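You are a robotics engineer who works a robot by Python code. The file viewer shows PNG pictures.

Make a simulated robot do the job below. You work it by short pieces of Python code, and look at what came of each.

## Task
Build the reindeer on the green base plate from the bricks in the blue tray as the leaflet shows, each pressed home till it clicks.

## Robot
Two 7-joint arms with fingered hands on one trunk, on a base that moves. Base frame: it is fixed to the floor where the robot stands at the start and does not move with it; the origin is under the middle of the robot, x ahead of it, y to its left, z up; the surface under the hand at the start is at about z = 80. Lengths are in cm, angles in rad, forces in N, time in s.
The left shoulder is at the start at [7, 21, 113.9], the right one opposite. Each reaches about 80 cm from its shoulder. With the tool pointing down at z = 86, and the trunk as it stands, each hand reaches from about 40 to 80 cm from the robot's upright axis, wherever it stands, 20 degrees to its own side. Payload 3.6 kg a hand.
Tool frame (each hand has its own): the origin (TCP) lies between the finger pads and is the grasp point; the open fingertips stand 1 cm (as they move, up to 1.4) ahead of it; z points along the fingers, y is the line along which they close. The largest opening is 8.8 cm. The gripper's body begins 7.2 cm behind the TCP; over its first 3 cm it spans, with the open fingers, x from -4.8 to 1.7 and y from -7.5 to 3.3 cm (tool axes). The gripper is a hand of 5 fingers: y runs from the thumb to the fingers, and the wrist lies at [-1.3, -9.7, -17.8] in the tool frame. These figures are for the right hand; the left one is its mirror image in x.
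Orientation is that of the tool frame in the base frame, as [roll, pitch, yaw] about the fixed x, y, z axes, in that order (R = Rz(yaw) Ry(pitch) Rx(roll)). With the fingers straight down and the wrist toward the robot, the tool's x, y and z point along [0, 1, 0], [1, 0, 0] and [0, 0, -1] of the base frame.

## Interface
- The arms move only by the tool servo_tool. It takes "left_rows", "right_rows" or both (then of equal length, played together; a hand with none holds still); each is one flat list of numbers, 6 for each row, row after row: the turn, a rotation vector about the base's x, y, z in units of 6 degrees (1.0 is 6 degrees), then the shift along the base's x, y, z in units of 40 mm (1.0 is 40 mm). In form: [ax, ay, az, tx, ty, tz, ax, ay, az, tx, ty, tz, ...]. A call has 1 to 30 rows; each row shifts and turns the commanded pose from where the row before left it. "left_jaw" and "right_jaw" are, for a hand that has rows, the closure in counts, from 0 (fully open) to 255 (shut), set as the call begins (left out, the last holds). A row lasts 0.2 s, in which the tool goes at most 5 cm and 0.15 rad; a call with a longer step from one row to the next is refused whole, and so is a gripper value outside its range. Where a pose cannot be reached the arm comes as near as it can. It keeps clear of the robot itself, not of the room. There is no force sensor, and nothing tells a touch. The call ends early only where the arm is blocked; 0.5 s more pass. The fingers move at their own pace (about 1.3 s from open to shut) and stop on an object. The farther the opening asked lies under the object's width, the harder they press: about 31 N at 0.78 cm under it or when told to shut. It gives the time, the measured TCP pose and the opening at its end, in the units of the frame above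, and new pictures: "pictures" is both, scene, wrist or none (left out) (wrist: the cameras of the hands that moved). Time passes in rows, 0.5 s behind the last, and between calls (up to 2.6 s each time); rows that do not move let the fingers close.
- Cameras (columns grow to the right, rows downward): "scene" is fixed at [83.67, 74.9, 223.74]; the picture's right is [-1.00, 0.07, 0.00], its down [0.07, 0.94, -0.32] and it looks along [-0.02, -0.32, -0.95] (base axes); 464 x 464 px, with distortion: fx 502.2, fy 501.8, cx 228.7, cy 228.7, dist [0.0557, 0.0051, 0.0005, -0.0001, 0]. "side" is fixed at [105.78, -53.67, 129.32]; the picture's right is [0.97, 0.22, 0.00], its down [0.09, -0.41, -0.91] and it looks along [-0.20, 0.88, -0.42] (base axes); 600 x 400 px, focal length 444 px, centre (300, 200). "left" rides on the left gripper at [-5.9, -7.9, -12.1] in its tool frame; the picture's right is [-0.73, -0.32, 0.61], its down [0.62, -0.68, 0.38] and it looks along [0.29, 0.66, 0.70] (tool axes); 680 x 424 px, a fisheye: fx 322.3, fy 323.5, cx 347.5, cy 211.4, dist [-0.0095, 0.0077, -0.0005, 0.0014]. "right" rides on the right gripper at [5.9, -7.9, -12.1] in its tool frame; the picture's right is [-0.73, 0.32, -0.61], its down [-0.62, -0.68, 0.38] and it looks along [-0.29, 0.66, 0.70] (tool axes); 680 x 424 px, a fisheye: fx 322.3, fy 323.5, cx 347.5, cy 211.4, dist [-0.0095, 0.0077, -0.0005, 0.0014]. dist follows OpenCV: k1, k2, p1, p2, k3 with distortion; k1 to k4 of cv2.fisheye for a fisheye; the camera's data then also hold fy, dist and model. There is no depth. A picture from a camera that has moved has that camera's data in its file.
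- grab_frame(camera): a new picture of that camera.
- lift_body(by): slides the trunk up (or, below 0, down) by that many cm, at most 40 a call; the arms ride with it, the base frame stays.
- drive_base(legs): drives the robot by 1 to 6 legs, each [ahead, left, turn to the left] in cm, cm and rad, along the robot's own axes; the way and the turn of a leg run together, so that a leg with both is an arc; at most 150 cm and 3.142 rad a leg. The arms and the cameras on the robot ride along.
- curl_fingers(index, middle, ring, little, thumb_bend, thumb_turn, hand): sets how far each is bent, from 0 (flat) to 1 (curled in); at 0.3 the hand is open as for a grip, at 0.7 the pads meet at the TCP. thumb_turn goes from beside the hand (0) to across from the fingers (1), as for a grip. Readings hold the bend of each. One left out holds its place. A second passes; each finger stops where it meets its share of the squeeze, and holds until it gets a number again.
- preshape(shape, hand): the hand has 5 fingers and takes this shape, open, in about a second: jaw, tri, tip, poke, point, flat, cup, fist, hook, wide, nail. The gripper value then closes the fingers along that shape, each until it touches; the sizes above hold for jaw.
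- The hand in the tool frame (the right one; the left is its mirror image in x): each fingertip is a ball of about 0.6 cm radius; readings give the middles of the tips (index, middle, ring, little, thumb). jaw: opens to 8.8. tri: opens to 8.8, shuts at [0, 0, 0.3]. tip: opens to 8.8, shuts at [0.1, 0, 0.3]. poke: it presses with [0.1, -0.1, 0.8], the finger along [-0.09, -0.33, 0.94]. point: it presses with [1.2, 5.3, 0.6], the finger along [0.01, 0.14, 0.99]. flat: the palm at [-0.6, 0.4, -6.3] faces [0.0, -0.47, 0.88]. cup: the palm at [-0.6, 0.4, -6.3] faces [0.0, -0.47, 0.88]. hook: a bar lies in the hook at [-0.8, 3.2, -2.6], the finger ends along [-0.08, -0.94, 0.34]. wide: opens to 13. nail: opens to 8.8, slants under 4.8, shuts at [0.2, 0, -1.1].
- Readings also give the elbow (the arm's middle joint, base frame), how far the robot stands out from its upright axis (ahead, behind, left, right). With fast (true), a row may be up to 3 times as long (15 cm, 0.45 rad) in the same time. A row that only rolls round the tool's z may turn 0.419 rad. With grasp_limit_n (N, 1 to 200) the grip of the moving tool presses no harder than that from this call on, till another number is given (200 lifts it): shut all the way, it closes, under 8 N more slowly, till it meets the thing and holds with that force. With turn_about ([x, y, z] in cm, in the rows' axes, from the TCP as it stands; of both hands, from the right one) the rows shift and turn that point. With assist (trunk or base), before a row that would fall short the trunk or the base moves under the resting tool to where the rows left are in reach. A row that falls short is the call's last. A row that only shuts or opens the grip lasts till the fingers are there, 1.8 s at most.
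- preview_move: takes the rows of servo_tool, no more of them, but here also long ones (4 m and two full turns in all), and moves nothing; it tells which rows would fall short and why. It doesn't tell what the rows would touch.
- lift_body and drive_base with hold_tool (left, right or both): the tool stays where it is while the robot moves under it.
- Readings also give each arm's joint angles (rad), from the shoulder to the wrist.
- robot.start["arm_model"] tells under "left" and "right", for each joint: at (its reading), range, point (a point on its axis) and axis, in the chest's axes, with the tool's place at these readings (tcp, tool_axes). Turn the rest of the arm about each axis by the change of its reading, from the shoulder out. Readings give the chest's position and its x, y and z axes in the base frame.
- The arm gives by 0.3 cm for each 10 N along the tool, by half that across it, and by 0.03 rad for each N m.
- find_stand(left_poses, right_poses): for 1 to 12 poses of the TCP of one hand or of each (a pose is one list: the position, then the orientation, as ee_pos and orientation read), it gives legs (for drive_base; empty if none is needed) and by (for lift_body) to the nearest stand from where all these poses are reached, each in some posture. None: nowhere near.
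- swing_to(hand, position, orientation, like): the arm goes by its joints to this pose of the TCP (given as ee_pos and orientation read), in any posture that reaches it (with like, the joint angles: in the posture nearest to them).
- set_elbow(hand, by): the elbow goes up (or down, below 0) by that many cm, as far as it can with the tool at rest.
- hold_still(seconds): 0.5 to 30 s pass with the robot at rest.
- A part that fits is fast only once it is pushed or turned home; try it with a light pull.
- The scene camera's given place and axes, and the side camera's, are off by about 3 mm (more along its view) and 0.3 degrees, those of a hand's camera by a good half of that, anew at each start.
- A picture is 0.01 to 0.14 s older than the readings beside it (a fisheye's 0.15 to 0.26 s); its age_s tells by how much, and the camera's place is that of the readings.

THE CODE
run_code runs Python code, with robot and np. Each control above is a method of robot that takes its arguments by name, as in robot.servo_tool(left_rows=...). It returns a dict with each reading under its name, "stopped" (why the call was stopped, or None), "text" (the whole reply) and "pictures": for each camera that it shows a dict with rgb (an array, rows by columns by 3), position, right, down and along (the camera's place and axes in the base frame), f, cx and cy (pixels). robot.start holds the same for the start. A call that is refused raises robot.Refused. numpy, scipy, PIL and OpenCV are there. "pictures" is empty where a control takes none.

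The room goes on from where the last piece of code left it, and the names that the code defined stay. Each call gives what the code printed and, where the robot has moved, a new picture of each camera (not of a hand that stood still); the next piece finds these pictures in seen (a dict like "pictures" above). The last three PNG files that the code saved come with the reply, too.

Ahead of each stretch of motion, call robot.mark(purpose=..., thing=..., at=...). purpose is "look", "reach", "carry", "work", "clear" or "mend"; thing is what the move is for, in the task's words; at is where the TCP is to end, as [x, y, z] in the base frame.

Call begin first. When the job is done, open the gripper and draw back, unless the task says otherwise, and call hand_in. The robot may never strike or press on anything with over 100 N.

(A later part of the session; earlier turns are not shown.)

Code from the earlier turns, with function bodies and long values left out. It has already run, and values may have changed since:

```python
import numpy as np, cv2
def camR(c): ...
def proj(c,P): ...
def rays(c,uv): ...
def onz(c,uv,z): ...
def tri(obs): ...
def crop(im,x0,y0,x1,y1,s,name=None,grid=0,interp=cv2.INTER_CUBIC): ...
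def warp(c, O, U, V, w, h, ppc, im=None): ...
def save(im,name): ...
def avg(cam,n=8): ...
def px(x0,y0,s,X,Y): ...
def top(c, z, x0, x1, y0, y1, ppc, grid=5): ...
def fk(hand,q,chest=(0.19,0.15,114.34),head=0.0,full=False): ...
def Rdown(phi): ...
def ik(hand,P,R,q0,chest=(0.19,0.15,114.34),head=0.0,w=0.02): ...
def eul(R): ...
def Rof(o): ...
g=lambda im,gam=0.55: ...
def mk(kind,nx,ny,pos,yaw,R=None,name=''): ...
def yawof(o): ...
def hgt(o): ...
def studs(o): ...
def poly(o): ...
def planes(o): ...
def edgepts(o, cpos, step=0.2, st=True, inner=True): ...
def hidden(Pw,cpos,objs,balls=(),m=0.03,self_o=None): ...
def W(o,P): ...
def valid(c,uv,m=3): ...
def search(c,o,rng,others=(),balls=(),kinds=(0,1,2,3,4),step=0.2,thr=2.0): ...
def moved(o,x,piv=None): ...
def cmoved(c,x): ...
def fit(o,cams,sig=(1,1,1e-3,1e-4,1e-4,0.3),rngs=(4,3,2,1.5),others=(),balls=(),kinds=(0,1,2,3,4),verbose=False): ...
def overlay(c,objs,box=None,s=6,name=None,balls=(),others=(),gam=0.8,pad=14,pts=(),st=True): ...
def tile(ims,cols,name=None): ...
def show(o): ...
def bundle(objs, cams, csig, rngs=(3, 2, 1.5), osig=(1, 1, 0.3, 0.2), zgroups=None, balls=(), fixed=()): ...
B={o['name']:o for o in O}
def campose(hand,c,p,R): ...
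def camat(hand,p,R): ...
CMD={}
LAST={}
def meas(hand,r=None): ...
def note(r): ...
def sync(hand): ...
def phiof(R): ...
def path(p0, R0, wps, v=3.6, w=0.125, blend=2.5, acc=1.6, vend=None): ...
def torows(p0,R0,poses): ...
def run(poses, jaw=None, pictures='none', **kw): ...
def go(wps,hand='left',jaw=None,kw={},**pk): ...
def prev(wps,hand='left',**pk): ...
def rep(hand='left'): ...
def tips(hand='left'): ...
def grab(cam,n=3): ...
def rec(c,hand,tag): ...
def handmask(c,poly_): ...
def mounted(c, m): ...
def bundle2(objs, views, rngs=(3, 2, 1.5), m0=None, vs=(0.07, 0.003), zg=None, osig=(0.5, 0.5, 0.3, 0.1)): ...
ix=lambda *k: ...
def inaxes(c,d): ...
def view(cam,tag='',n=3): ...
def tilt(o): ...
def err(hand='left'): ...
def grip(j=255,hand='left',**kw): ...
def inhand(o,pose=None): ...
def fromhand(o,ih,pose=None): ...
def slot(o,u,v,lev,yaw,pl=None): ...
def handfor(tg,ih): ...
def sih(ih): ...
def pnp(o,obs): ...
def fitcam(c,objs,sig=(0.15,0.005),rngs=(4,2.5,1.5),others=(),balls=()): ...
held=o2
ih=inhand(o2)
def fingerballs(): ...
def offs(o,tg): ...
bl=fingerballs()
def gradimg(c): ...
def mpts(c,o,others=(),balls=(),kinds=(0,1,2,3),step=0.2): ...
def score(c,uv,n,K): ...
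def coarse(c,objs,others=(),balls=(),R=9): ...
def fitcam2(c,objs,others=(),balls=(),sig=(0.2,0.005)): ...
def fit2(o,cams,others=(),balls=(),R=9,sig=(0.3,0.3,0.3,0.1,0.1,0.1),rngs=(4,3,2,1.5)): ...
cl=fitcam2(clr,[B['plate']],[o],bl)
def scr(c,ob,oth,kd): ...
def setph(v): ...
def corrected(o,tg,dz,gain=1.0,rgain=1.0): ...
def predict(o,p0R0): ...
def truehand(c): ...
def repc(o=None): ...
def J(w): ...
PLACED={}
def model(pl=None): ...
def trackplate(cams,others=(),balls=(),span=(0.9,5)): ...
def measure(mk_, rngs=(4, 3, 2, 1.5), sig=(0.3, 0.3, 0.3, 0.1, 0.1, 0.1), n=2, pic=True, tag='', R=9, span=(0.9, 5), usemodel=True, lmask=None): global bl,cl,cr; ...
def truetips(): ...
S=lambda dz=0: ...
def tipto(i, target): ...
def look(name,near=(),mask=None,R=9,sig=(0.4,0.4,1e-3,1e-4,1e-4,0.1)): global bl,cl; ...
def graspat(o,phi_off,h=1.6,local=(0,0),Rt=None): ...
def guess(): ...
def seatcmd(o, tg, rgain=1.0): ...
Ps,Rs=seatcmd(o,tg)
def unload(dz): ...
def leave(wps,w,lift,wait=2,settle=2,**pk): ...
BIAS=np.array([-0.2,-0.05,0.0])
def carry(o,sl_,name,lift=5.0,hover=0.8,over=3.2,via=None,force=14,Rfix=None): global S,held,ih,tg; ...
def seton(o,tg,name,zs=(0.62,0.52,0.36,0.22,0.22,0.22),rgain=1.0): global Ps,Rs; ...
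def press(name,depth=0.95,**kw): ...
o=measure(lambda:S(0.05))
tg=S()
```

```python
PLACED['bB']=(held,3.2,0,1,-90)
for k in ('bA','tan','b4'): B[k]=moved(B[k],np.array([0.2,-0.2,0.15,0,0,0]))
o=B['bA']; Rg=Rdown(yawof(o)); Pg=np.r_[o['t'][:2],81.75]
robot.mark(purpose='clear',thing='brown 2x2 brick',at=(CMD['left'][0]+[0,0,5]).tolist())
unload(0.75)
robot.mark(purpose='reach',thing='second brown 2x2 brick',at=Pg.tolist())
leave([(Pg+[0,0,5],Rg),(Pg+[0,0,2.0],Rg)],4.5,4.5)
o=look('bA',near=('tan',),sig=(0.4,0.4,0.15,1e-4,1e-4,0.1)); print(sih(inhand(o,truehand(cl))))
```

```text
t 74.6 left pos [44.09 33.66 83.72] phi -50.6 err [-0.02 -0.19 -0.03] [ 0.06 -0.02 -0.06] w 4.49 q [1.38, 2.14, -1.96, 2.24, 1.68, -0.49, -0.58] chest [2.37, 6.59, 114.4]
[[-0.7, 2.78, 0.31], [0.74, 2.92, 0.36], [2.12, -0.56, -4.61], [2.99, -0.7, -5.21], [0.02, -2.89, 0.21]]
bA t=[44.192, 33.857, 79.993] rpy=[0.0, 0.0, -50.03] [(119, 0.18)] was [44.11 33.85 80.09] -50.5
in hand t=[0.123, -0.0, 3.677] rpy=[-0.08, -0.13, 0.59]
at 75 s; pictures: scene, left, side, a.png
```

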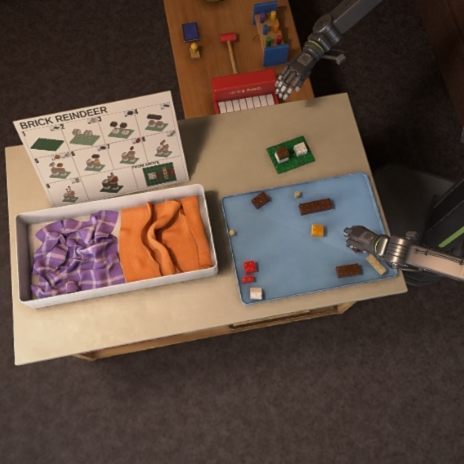

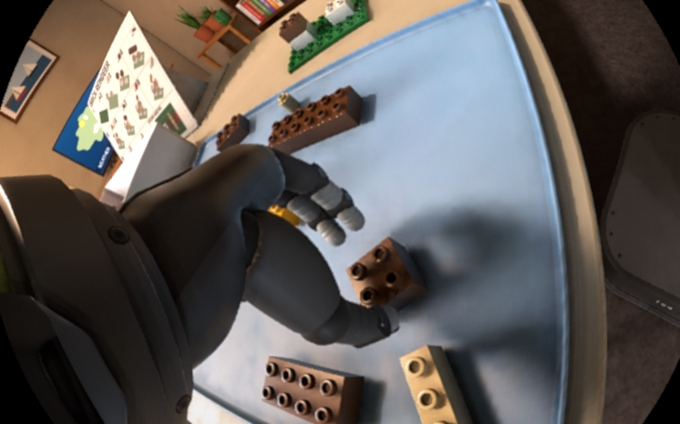

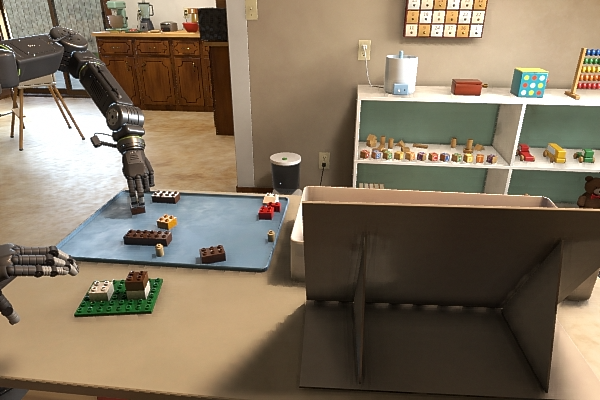

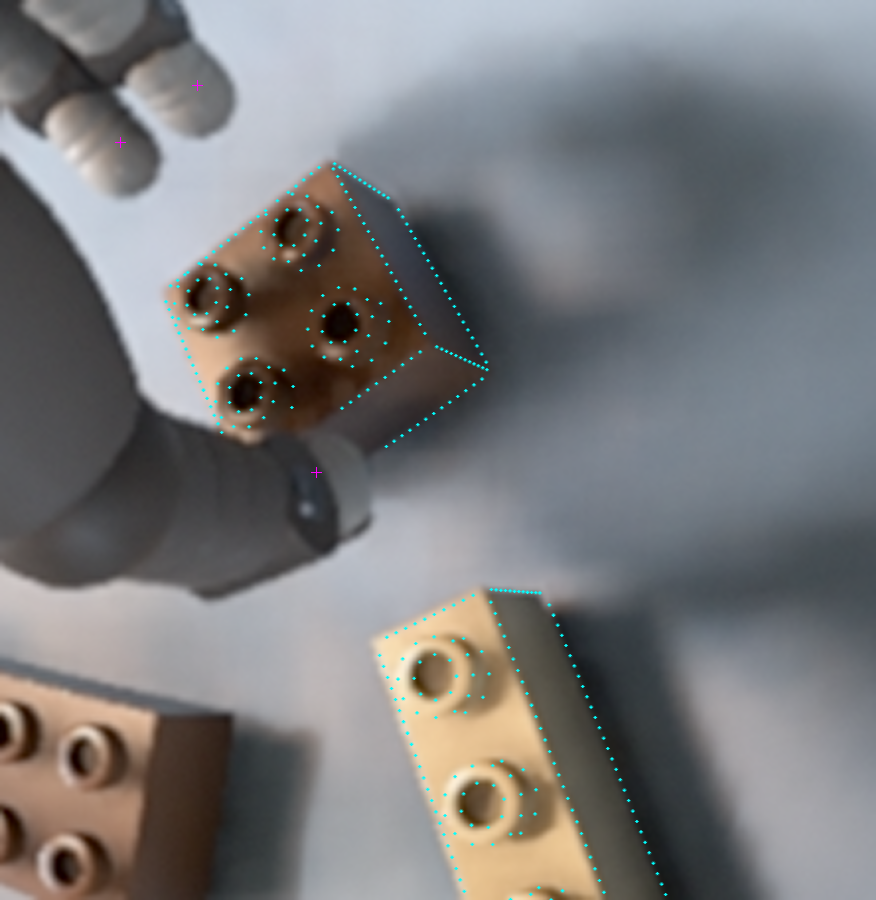

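```python
B['bA']=o; x=fit(B['tan'],[cl],sig=(0.3,0.3,0.1,1e-4,1e-4,0.05),balls=bl); print(show(x)); B['tan']=x
Pg,Rg=graspat(o,0,h=1.65); P,R=CMD['left']
r=run({'left':path(P,R,[(Pg,Rg)],v=0.9,acc=0.6,vend=0.5)}); rep()
r=grip(255,grasp_limit_n=7.5); print(LAST['left_fingertips'])
o=look('bA',sig=(0.4,0.4,0.1,0.02,0.02,0.1)); print(sih(inhand(o,truehand(cl))))
BIAS=np.array([-0.15,-0.18,0.0])
carry(o,(-3.2,0,1,-90),'second brown 2x2 brick',lift=5.5)
o=measure(guess); tg=S(); offs(o,tg); repc(o)
```

```text
tan t=[39.482, 39.968, 80.121] rpy=[0.0, 0.0, -55.39] [(88, 0.12)]
t 76.0 left pos [44.08 33.74 81.65] phi -50.1 err [-0.13 -0.2  -0.07] [ 0.04  0.18 -0.03] w 4.49 q [1.38, 2.1, -2.02, 2.2, 1.65, -0.42, -0.58] chest [2.38, 6.59, 114.4]
[[-0.73, 2.03, 0.33], [0.7, 2.03, 0.36], [2.07, -0.57, -4.92], [3.02, -0.74, -5.43], [0.0, -1.96, 0.27]]
bA t=[44.188, 33.792, 79.983] rpy=[-0.33, 0.38, -49.25] [(85, 0.24)] was [44.19 33.86 79.99] -50.0
in hand t=[0.035, 0.1, 1.645] rpy=[-0.31, 0.31, 0.89]
t 81.4 left pos [56.88  1.1  84.67] phi -72.6 err [-0.09 -0.04 -0.06] [-0.09 -0.11  0.  ] w 2.63 q [1.38, 1.0, -1.7, 1.84, 1.35, -0.66, 0.05] chest [2.51, 6.58, 114.42]
[[-0.77, 1.84, 0.31], [0.75, 1.89, 0.32], [2.07, -0.34, -5.5], [3.13, -0.47, -5.84], [0.0, -1.96, 0.27]]
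plate [59.99  2.11 79.73] 17.48 moved [0.05 0.24] -0.82
cams [-0.054 -0.     0.038  0.     0.001  0.002] (520, 0.21) 0.71 [ 0.     0.055 -0.024 -0.001 -0.    -0.001] (606, 0.23) 0.69
off uvz [-0.147 -0.169  0.801] rot [-0.65 -0.49 -0.84] [(88, 0.31), (99, 0.21)]
hand by camera - cmd [-0.19 -0.16 -0.07] [-0.15  0.   -0.02] in hand t=[0.042, 0.045, 1.572] rpy=[0.23, -0.2, -0.77]
at 81 s; pictures: scene, left, side, a.png
```

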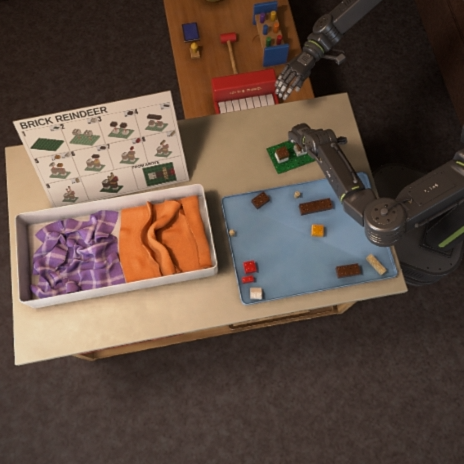

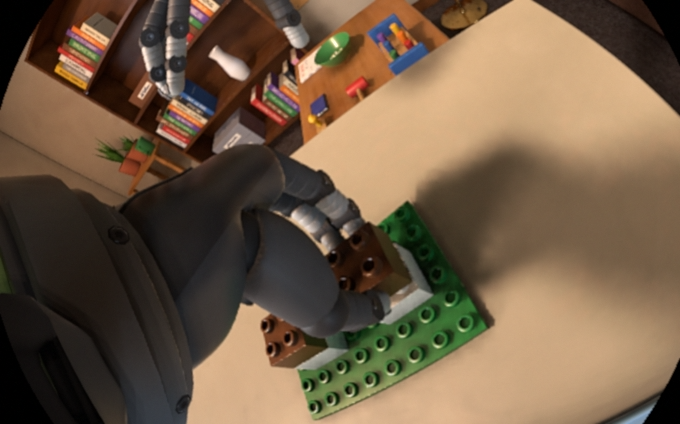

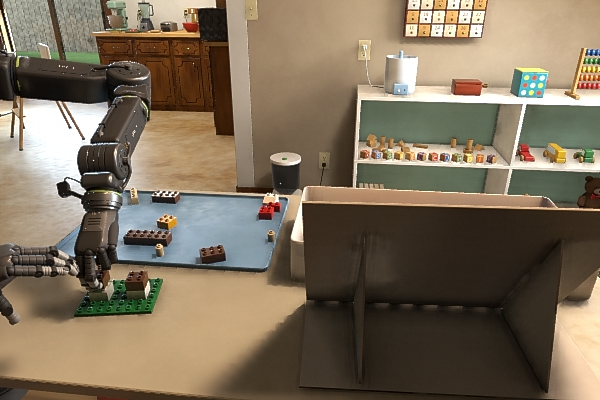

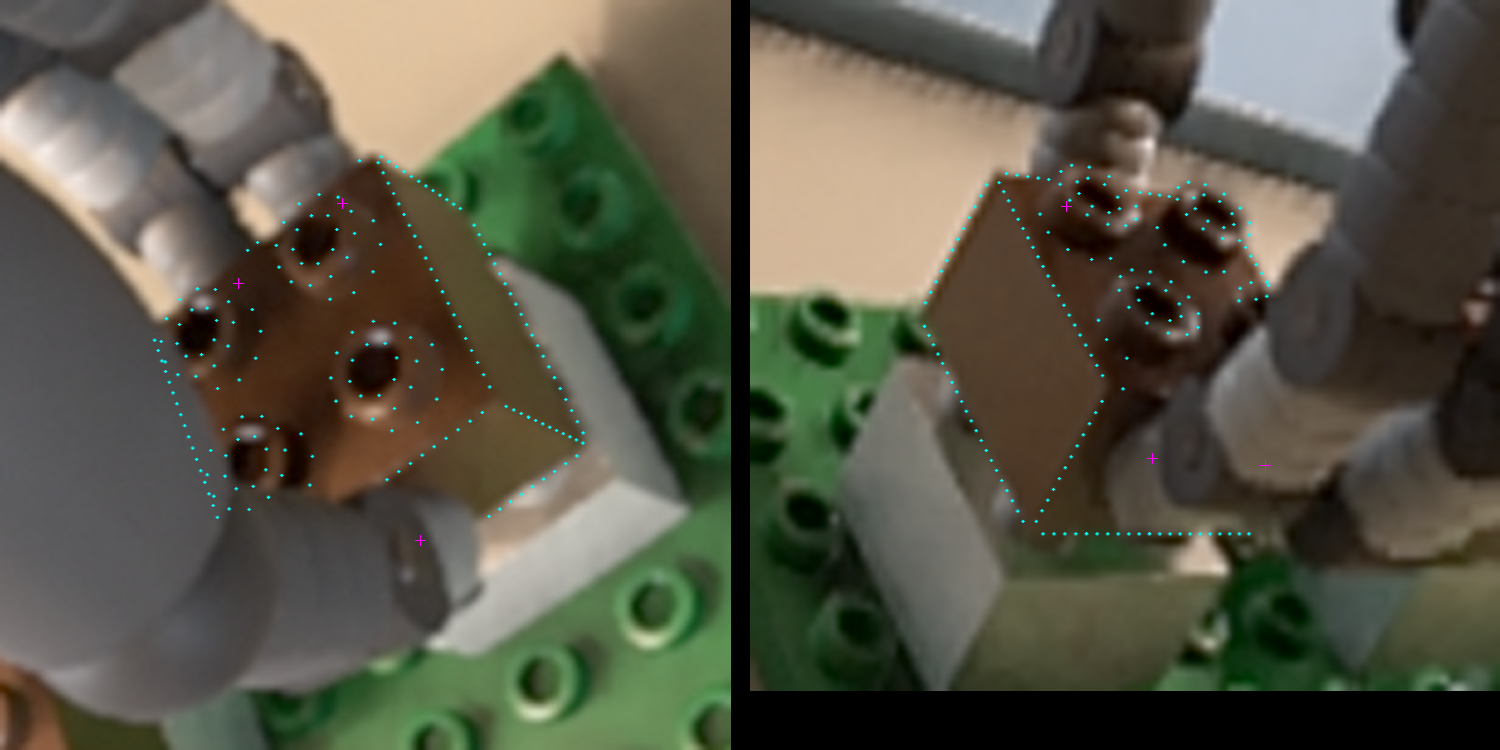

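```python
def good(d,r_): return np.abs(d[:2]).max()<0.075 and abs(r_[2])<1.5 and d[2]<0.42
seton(o,tg,'second brown 2x2 brick',rgain=0.8)
o=measure(lambda:S(0.35)); tg=S(); d,r_=offs(o,tg); repc(o)
if good(d,r_):
    press('second brown 2x2 brick',0.95)
    o=measure(lambda:S(0.05)); tg=S(); d,r_=offs(o,tg); repc(o)
```

```text
t 82.8 left pos [56.98  1.3  84.19] phi -72.1 err [-0.1  -0.03  0.11] [ 0.09 -0.11 -0.16] w 2.63 q [1.37, 1.0, -1.71, 1.82, 1.35, -0.66, 0.05] chest [2.48, 6.6, 114.42]
plate [60.01  2.17 79.73] 17.27 moved [0.02 0.07] -0.21
cams [-0.051  0.008 -0.006 -0.     0.001  0.001] (504, 0.23) 0.72 [-0.013  0.029 -0.003 -0.001 -0.001 -0.001] (592, 0.21) 0.69
off uvz [ 0.015 -0.005  0.345] rot [ 0.27 -0.02 -0.22] [(85, 0.33), (98, 0.24)]
hand by camera - cmd [-0.16 -0.11  0.09] [-0.14 -0.08 -0.13] in hand t=[0.054, 0.013, 1.54] rpy=[0.07, 0.21, -0.9]
t 84.1 left pos [57.21  1.2  83.62] phi -72.1 err [ 0.13 -0.13  0.71] [-0.15 -0.31 -0.16] w 2.71 q [1.36, 0.99, -1.71, 1.8, 1.35, -0.65, 0.04] chest [2.2, 6.58, 114.43]
[[-0.81, 1.81, 0.2], [0.68, 1.8, 0.21], [2.07, -0.34, -5.5], [3.13, -0.47, -5.84], [0.03, -2.08, 0.16]]
plate [60.1   2.26 79.73] 17.39 moved [0.09 0.09] 0.12
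cams [-0.132  0.138  0.133 -0.001  0.002  0.004] (500, 0.24) 0.69 [ 0.013  0.007 -0.033  0.    -0.     0.   ] (558, 0.22) 0.66
off uvz [ 0.024 -0.011  0.01 ] rot [-0.44  0.29 -0.16] [(89, 0.38), (92, 0.25)]
hand by camera - cmd [ 0.01 -0.08  0.76] [-0.28 -0.17 -0.04] in hand t=[0.005, -0.058, 1.369] rpy=[-0.29, -0.34, -0.82]
at 84 s; pictures: scene, left, side, a.png
```

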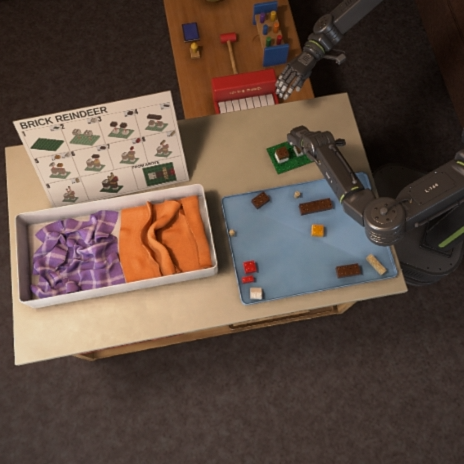

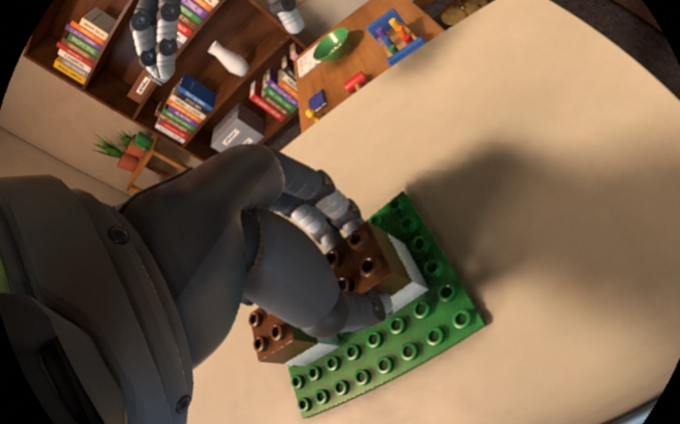

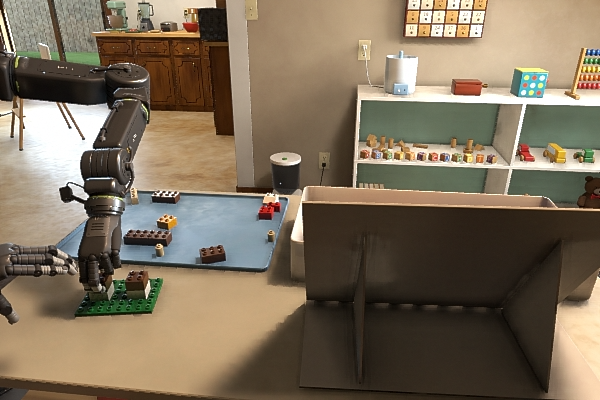

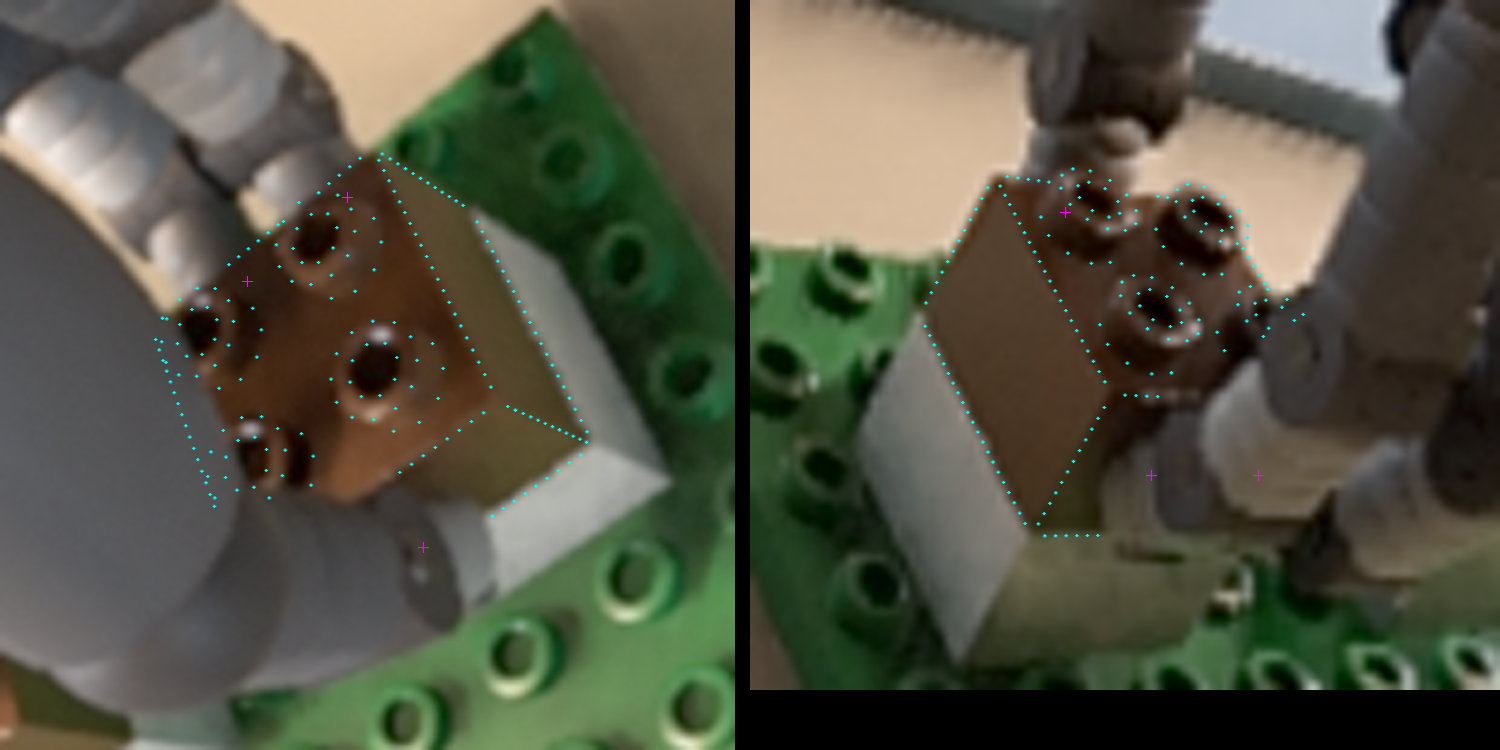

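```python
PLACED['bA']=(held,-3.2,0,1,-90)
o=B['b6']; Rg=Rdown(yawof(o)-90); Pg=np.r_[o['t'][:2]+[0.1,-0.05],81.75]
robot.mark(purpose='clear',thing='second brown 2x2 brick',at=(CMD['left'][0]+[0,0,4]).tolist())
unload(0.8)
robot.mark(purpose='reach',thing='brown 2x6 brick',at=Pg.tolist())
leave([(Pg+[0,0,5],Rg),(Pg,Rg)],4.8,3.8)
o=look('b6',near=('r1',),sig=(0.4,0.4,0.15,1e-4,1e-4,0.1)); print(sih(inhand(o,truehand(cl))))
```

```text
t 89.1 left pos [54.53 20.71 81.82] phi -82.0 err [-0.08 -0.15  0.07] [-0.19 -0.14 -0.04] w 4.79 q [1.24, 1.49, -1.7, 1.86, 1.98, -0.65, -0.96] chest [2.49, 6.53, 114.33]
[[-0.86, 2.87, 0.3], [0.73, 2.97, 0.29], [2.03, -0.52, -4.59], [2.96, -0.64, -5.15], [-0.05, -3.13, 0.28]]
b6 t=[54.697, 20.64, 79.994] rpy=[-0.0, 0.0, 8.47] [(196, 0.3)] was [54.51 20.91 79.94] 8.0
in hand t=[0.123, 0.167, 1.737] rpy=[0.21, 0.01, 90.39]
at 89 s; pictures: scene, left, side, a.png
```

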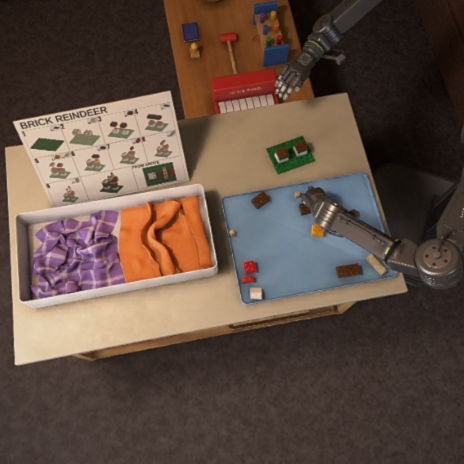

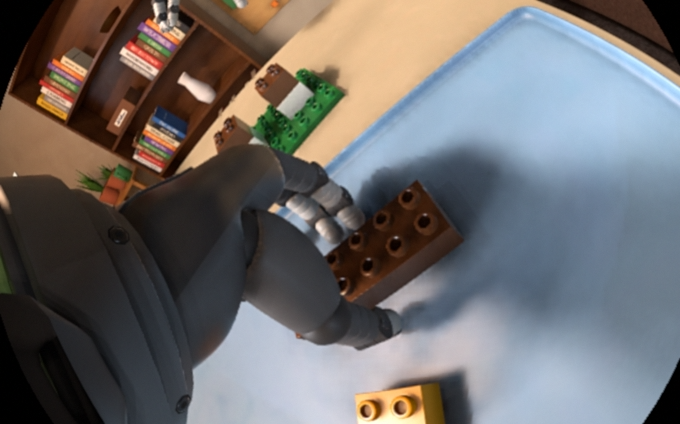

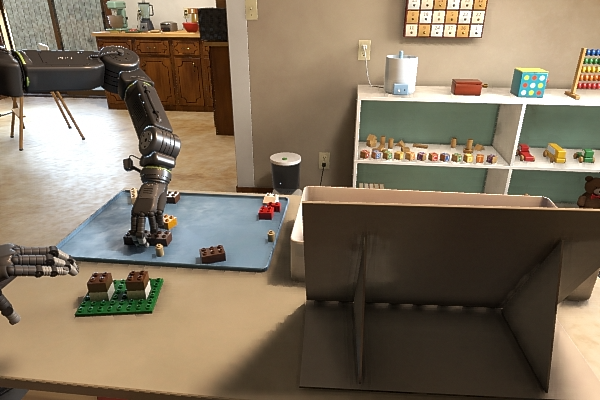

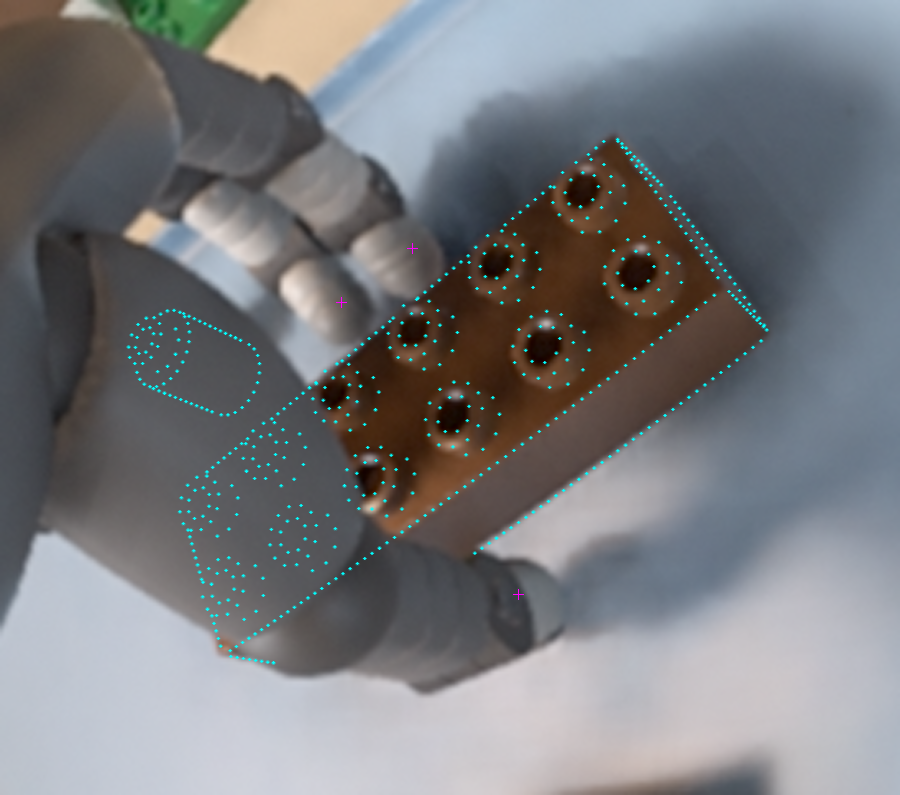

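```python
B['b6']=o
r=grip(255,grasp_limit_n=7.5); print(LAST['left_fingertips'])
o=look('b6',sig=(0.4,0.4,0.1,0.02,0.02,0.1)); print(sih(inhand(o,truehand(cl))))
BIAS=np.array([-0.12,-0.15,0.0])
carry(o,(0,0,2,0),'brown 2x6 brick',lift=7.0,over=2.8)
o=measure(guess); tg=S(); offs(o,tg); repc(o)
```

```text
[[-0.7, 1.91, 0.31], [0.76, 1.79, 0.3], [2.17, -0.61, -5.07], [3.0, -0.66, -5.58], [0.07, -2.06, 0.17]]
b6 t=[54.659, 20.707, 80.042] rpy=[0.68, 0.26, 8.76] [(160, 0.25)] was [54.7  20.64 79.99] 8.5
in hand t=[0.117, 0.089, 1.698] rpy=[0.88, 0.28, 90.69]
t 94.1 left pos [59.84  2.43 86.65] phi -73.3 err [-0.22 -0.06 -0.06] [ 0.14 -0.07  0.03] w 2.52 q [1.42, 1.02, -1.68, 1.74, 1.53, -0.69, -0.15] chest [2.58, 6.6, 114.56]
[[-0.73, 1.78, 0.28], [0.71, 1.81, 0.28], [2.06, -0.46, -5.46], [3.05, -0.6, -5.92], [-0.03, -2.11, 0.34]]
plate [60.11  2.1  79.73] 17.5 moved [ 0.01 -0.16] 0.11
cams [-0.153 -0.036  0.078 -0.006 -0.003  0.001] (519, 0.26) 0.72 [ 0.023  0.048 -0.106  0.001 -0.001 -0.   ] (741, 0.25) 0.7
off uvz [-0.073  0.298  0.81 ] rot [ 0.21  1.22 -0.04] [(156, 0.33), (188, 0.4)]
hand by camera - cmd [-0.19 -0.13 -0.06] [-0.23 -0.18  0.24] in hand t=[0.061, -0.018, 1.625] rpy=[1.36, 1.6, 90.55]
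at 94 s; pictures: scene, left, side, a.png
```

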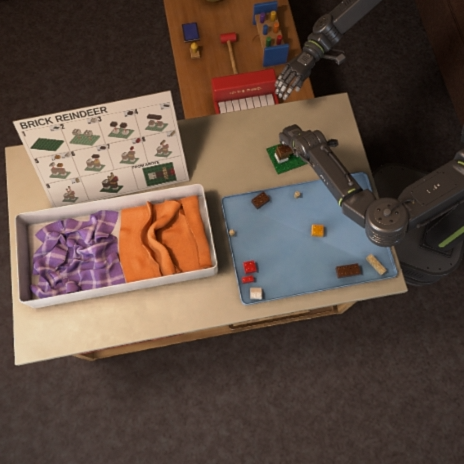

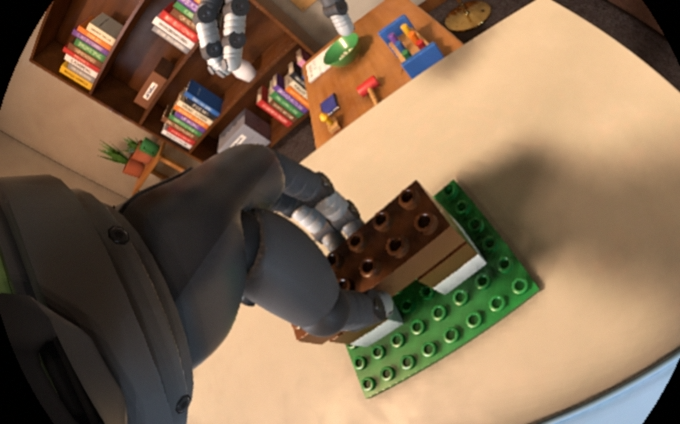

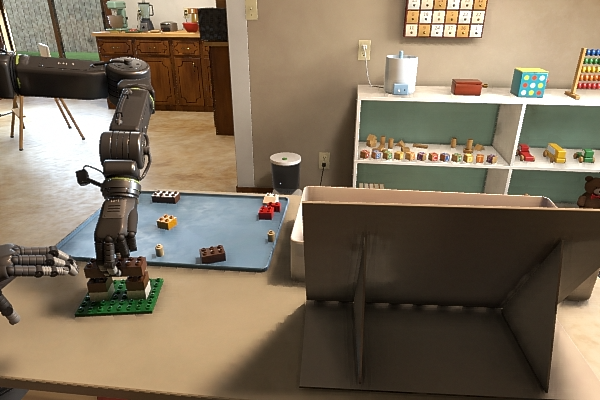

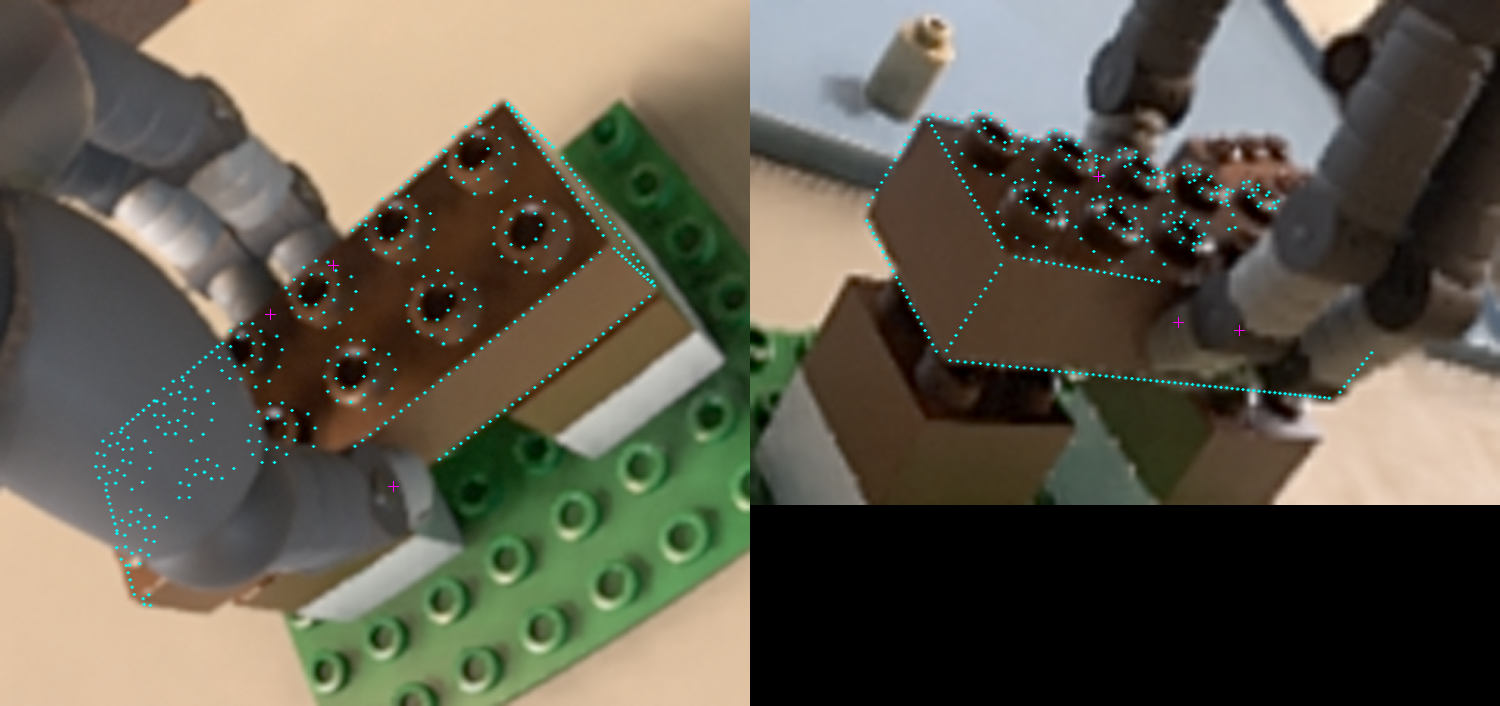

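```python
seton(o,tg,'brown 2x6 brick',zs=(0.68,0.6,0.5,0.36,0.22,0.22,0.22))
o=measure(lambda:S(0.35)); tg=S(); d,r_=offs(o,tg); repc(o)
```

```text
t 95.6 left pos [60.11  2.2  86.21] phi -73.2 err [-0.08 -0.02  0.16] [-0.17 -0.14  0.09] w 2.52 q [1.4, 1.01, -1.69, 1.74, 1.5, -0.66, -0.13] chest [2.55, 6.62, 114.56]
plate [60.2   2.11 79.73] 17.6 moved [0.09 0.01] 0.1
cams [-0.119 -0.06  -0.079 -0.006 -0.004  0.001] (513, 0.26) 0.73 [ 0.009  0.078 -0.119  0.001 -0.001 -0.002] (718, 0.26) 0.7
off uvz [0.013 0.036 0.328] rot [0.13 0.06 0.26] [(157, 0.3), (187, 0.3)]
hand by camera - cmd [-0.1  -0.13  0.05] [-0.55 -0.2   0.14] in hand t=[0.082, -0.062, 1.565] rpy=[1.81, 1.57, 91.0]
at 96 s; pictures: scene, left, side, a.png
```

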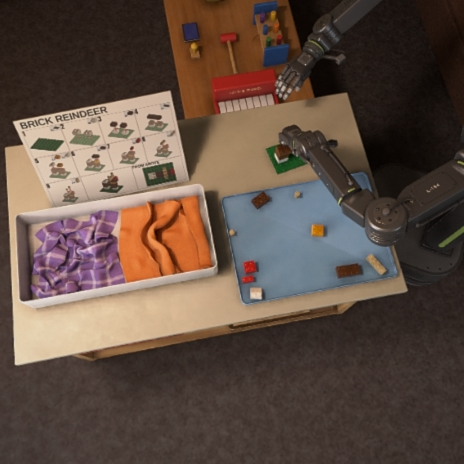

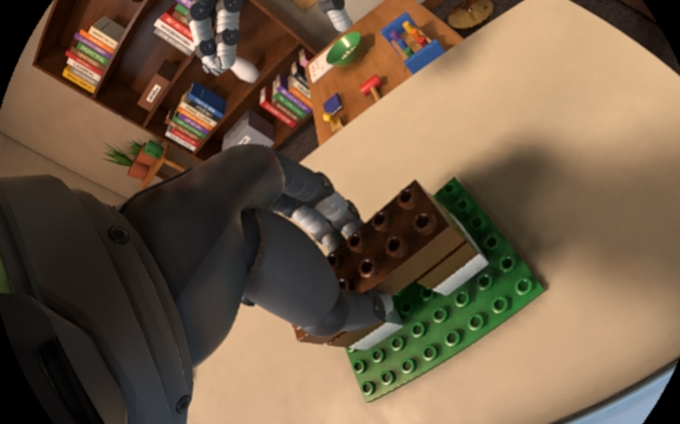

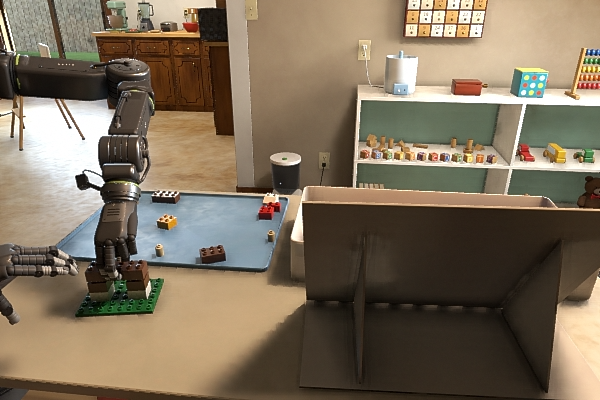

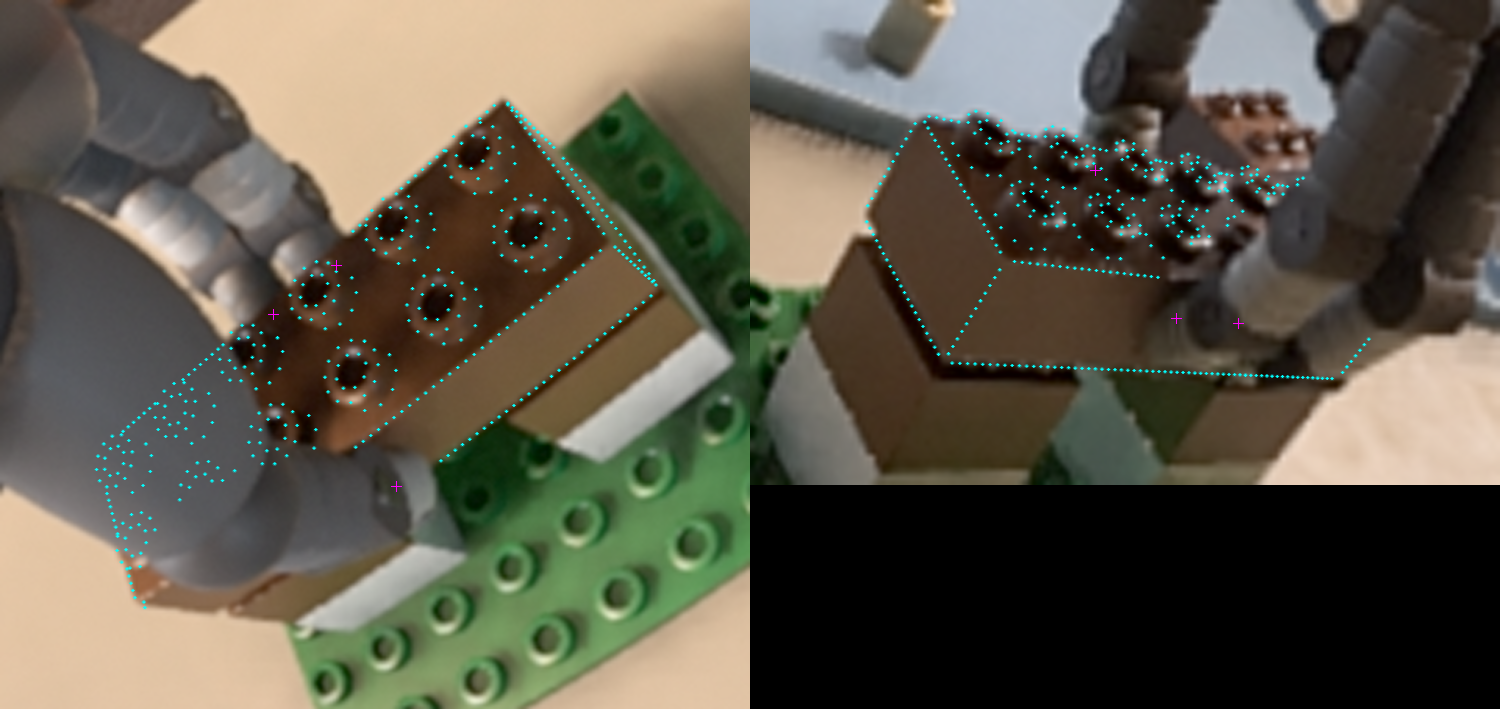

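```python
press('brown 2x6 brick',1.25,jaw={'left':255},grasp_limit_n=17)
o=measure(lambda:S(0.1)); tg=S(); d,r_=offs(o,tg); repc(o)
```

```text
t 97.1 left pos [60.22  2.02 85.54] phi -73.2 err [ 0.03 -0.2   0.96] [-0.36 -0.32  0.08] w 2.68 q [1.39, 1.0, -1.69, 1.72, 1.49, -0.65, -0.14] chest [2.31, 6.52, 114.57]
[[-0.74, 1.78, 0.14], [0.71, 1.74, 0.3], [2.14, -0.36, -5.48], [3.09, -0.55, -5.89], [0.06, -2.11, 0.26]]
plate [60.3   2.17 79.73] 17.54 moved [0.09 0.06] -0.06
cams [ 0.01   0.036  0.049 -0.004 -0.002  0.002] (519, 0.24) 0.73 [ 0.015  0.06  -0.144  0.001 -0.001 -0.001] (702, 0.25) 0.68
off uvz [ 0.003 -0.008  0.118] rot [-0.14  1.78 -0.06] [(149, 0.35), (174, 0.25)]
hand by camera - cmd [ 0.02 -0.16  0.88] [-0.73 -0.51  0.17] in hand t=[0.085, -0.108, 1.137] rpy=[1.8, 3.55, 90.65]
at 97 s; pictures: scene, left, side, a.png
```

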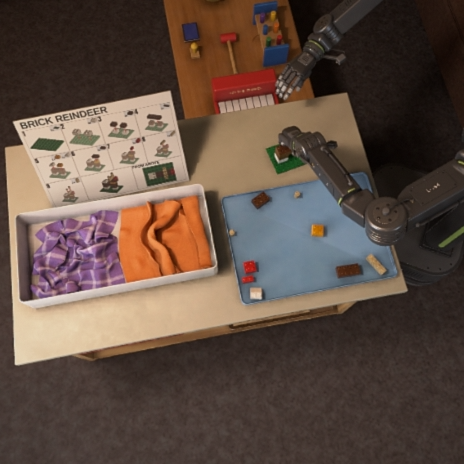

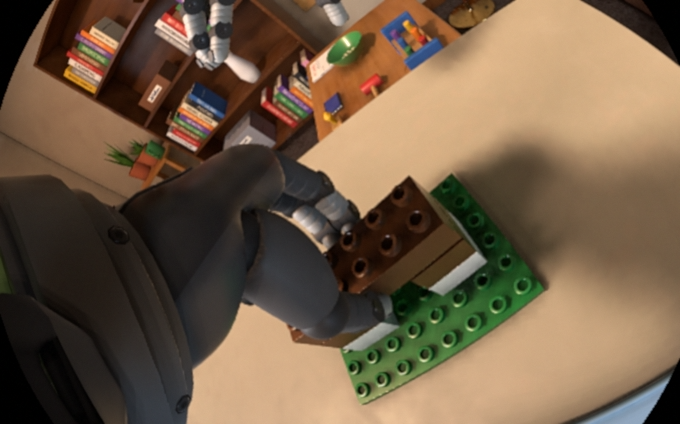

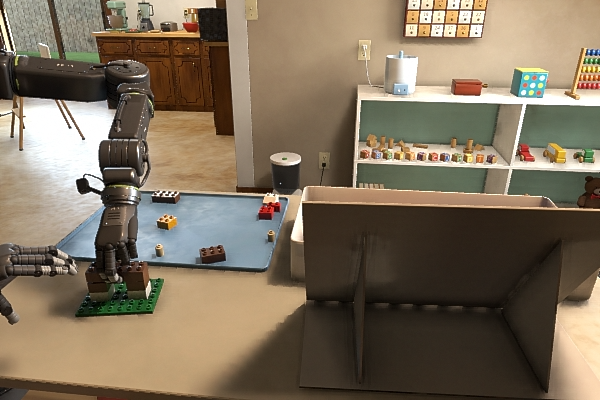

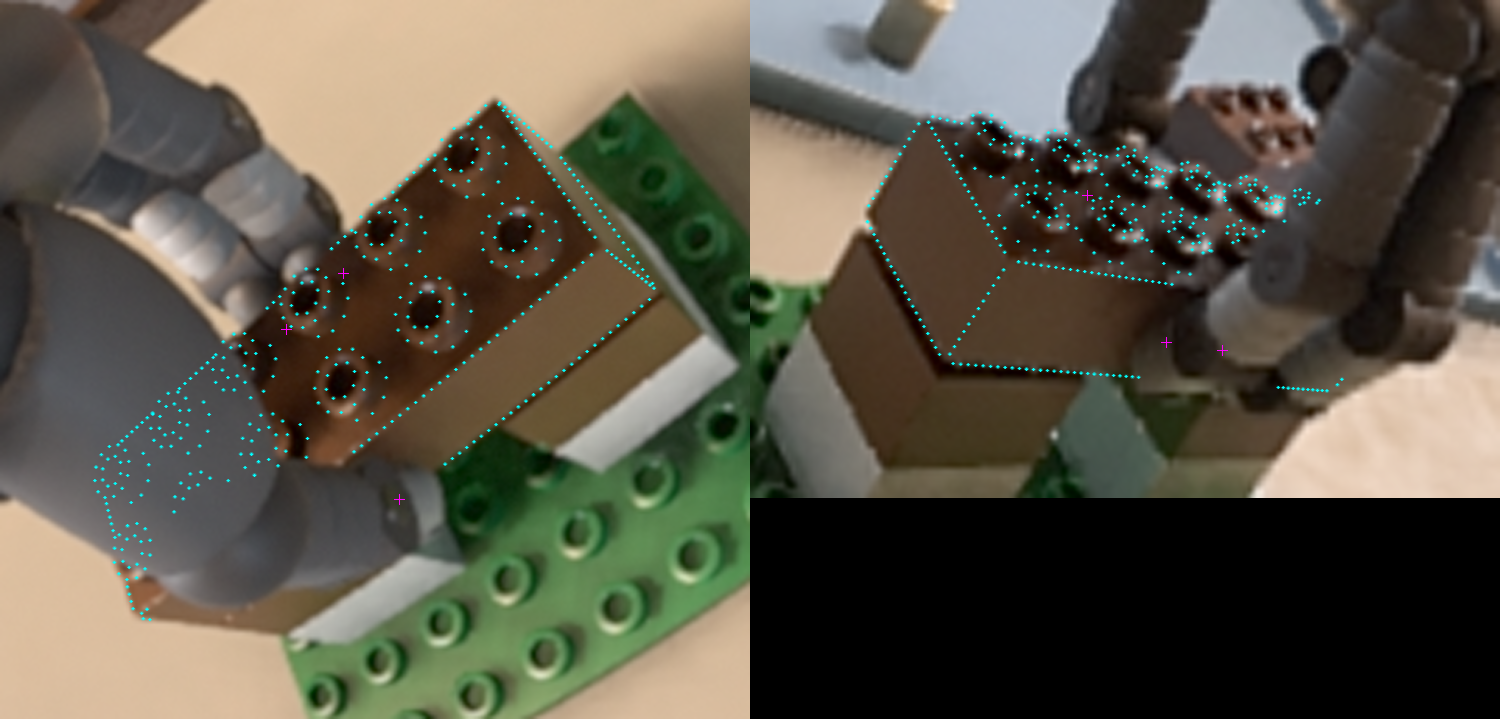

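```python
p,R=truehand(cl); bias=np.r_[(p-CMD['left'][0])[:2],0]; P,R=CMD['left']
Rs=Rdown(yawof(B['plate'])-90); Ps=W(tg,np.array([-3.2,0,1.7]))-bias*[1,0.6,0]; print(Ps)
robot.mark(purpose='work',thing='brown 2x6 brick',at=Ps.tolist())
unload(1.05); P,R=CMD['left']
r=run({'left':[(P,R)]*2+path(P,R,[(Ps+[0,0,0.2],Rs)],acc=0.8,vend=0.6)},{'left':J(4.4)}); rep(); print(LAST['left_fingertips'])
r=grip(255,grasp_limit_n=14); print(LAST['left_fingertips'])
press('brown 2x6 brick',1.0)
o=measure(lambda:S(0.05)); tg=S(); d,r_=offs(o,tg); repc(o)
```

```text
[57.22728873  1.30126774 85.90879872]
t 100.7 left pos [57.21  1.19 85.98] phi -72.6 err [-0.02 -0.11 -0.13] [-0.07 -0.08 -0.18] w 4.42 q [1.4, 1.01, -1.69, 1.83, 1.4, -0.69, 0.02] chest [2.51, 6.54, 114.58]
[[-0.73, 2.66, 0.32], [0.7, 2.84, 0.32], [2.16, -0.64, -4.62], [2.97, -0.69, -5.17], [0.02, -2.95, 0.23]]
[[-0.64, 1.91, 0.21], [0.7, 1.81, 0.36], [2.07, -0.63, -5.06], [2.96, -0.65, -5.61], [-0.01, -2.02, 0.23]]
t 103.7 left pos [57.13  1.15 85.56] phi -72.5 err [-0.1  -0.15  0.65] [-0.29 -0.33 -0.06] w 2.68 q [1.43, 1.0, -1.73, 1.83, 1.4, -0.66, 0.03] chest [2.27, 6.65, 114.23]
[[-0.68, 1.81, 0.31], [0.71, 1.83, 0.16], [2.07, -0.5, -5.55], [3.13, -0.47, -5.86], [-0.04, -1.99, 0.18]]
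plate [60.31  2.11 79.73] 18.28 moved [ 0.02 -0.06] 0.74
cams [-0.029 -0.049 -0.085 -0.004 -0.001  0.001] (550, 0.27) 0.71 [-0.012  0.015 -0.07   0.001 -0.002 -0.001] (694, 0.26) 0.66
off uvz [ 0.018  0.009 -0.001] rot [-0.09 -0.09  0.08] [(142, 0.25), (136, 0.24)]
hand by camera - cmd [ 0.04 -0.23  0.68] [-0.64 -0.32 -0.04] in hand t=[3.228, -0.099, 1.382] rpy=[0.6, 0.01, 90.87]
at 104 s; pictures: scene, left, side, a.png
```

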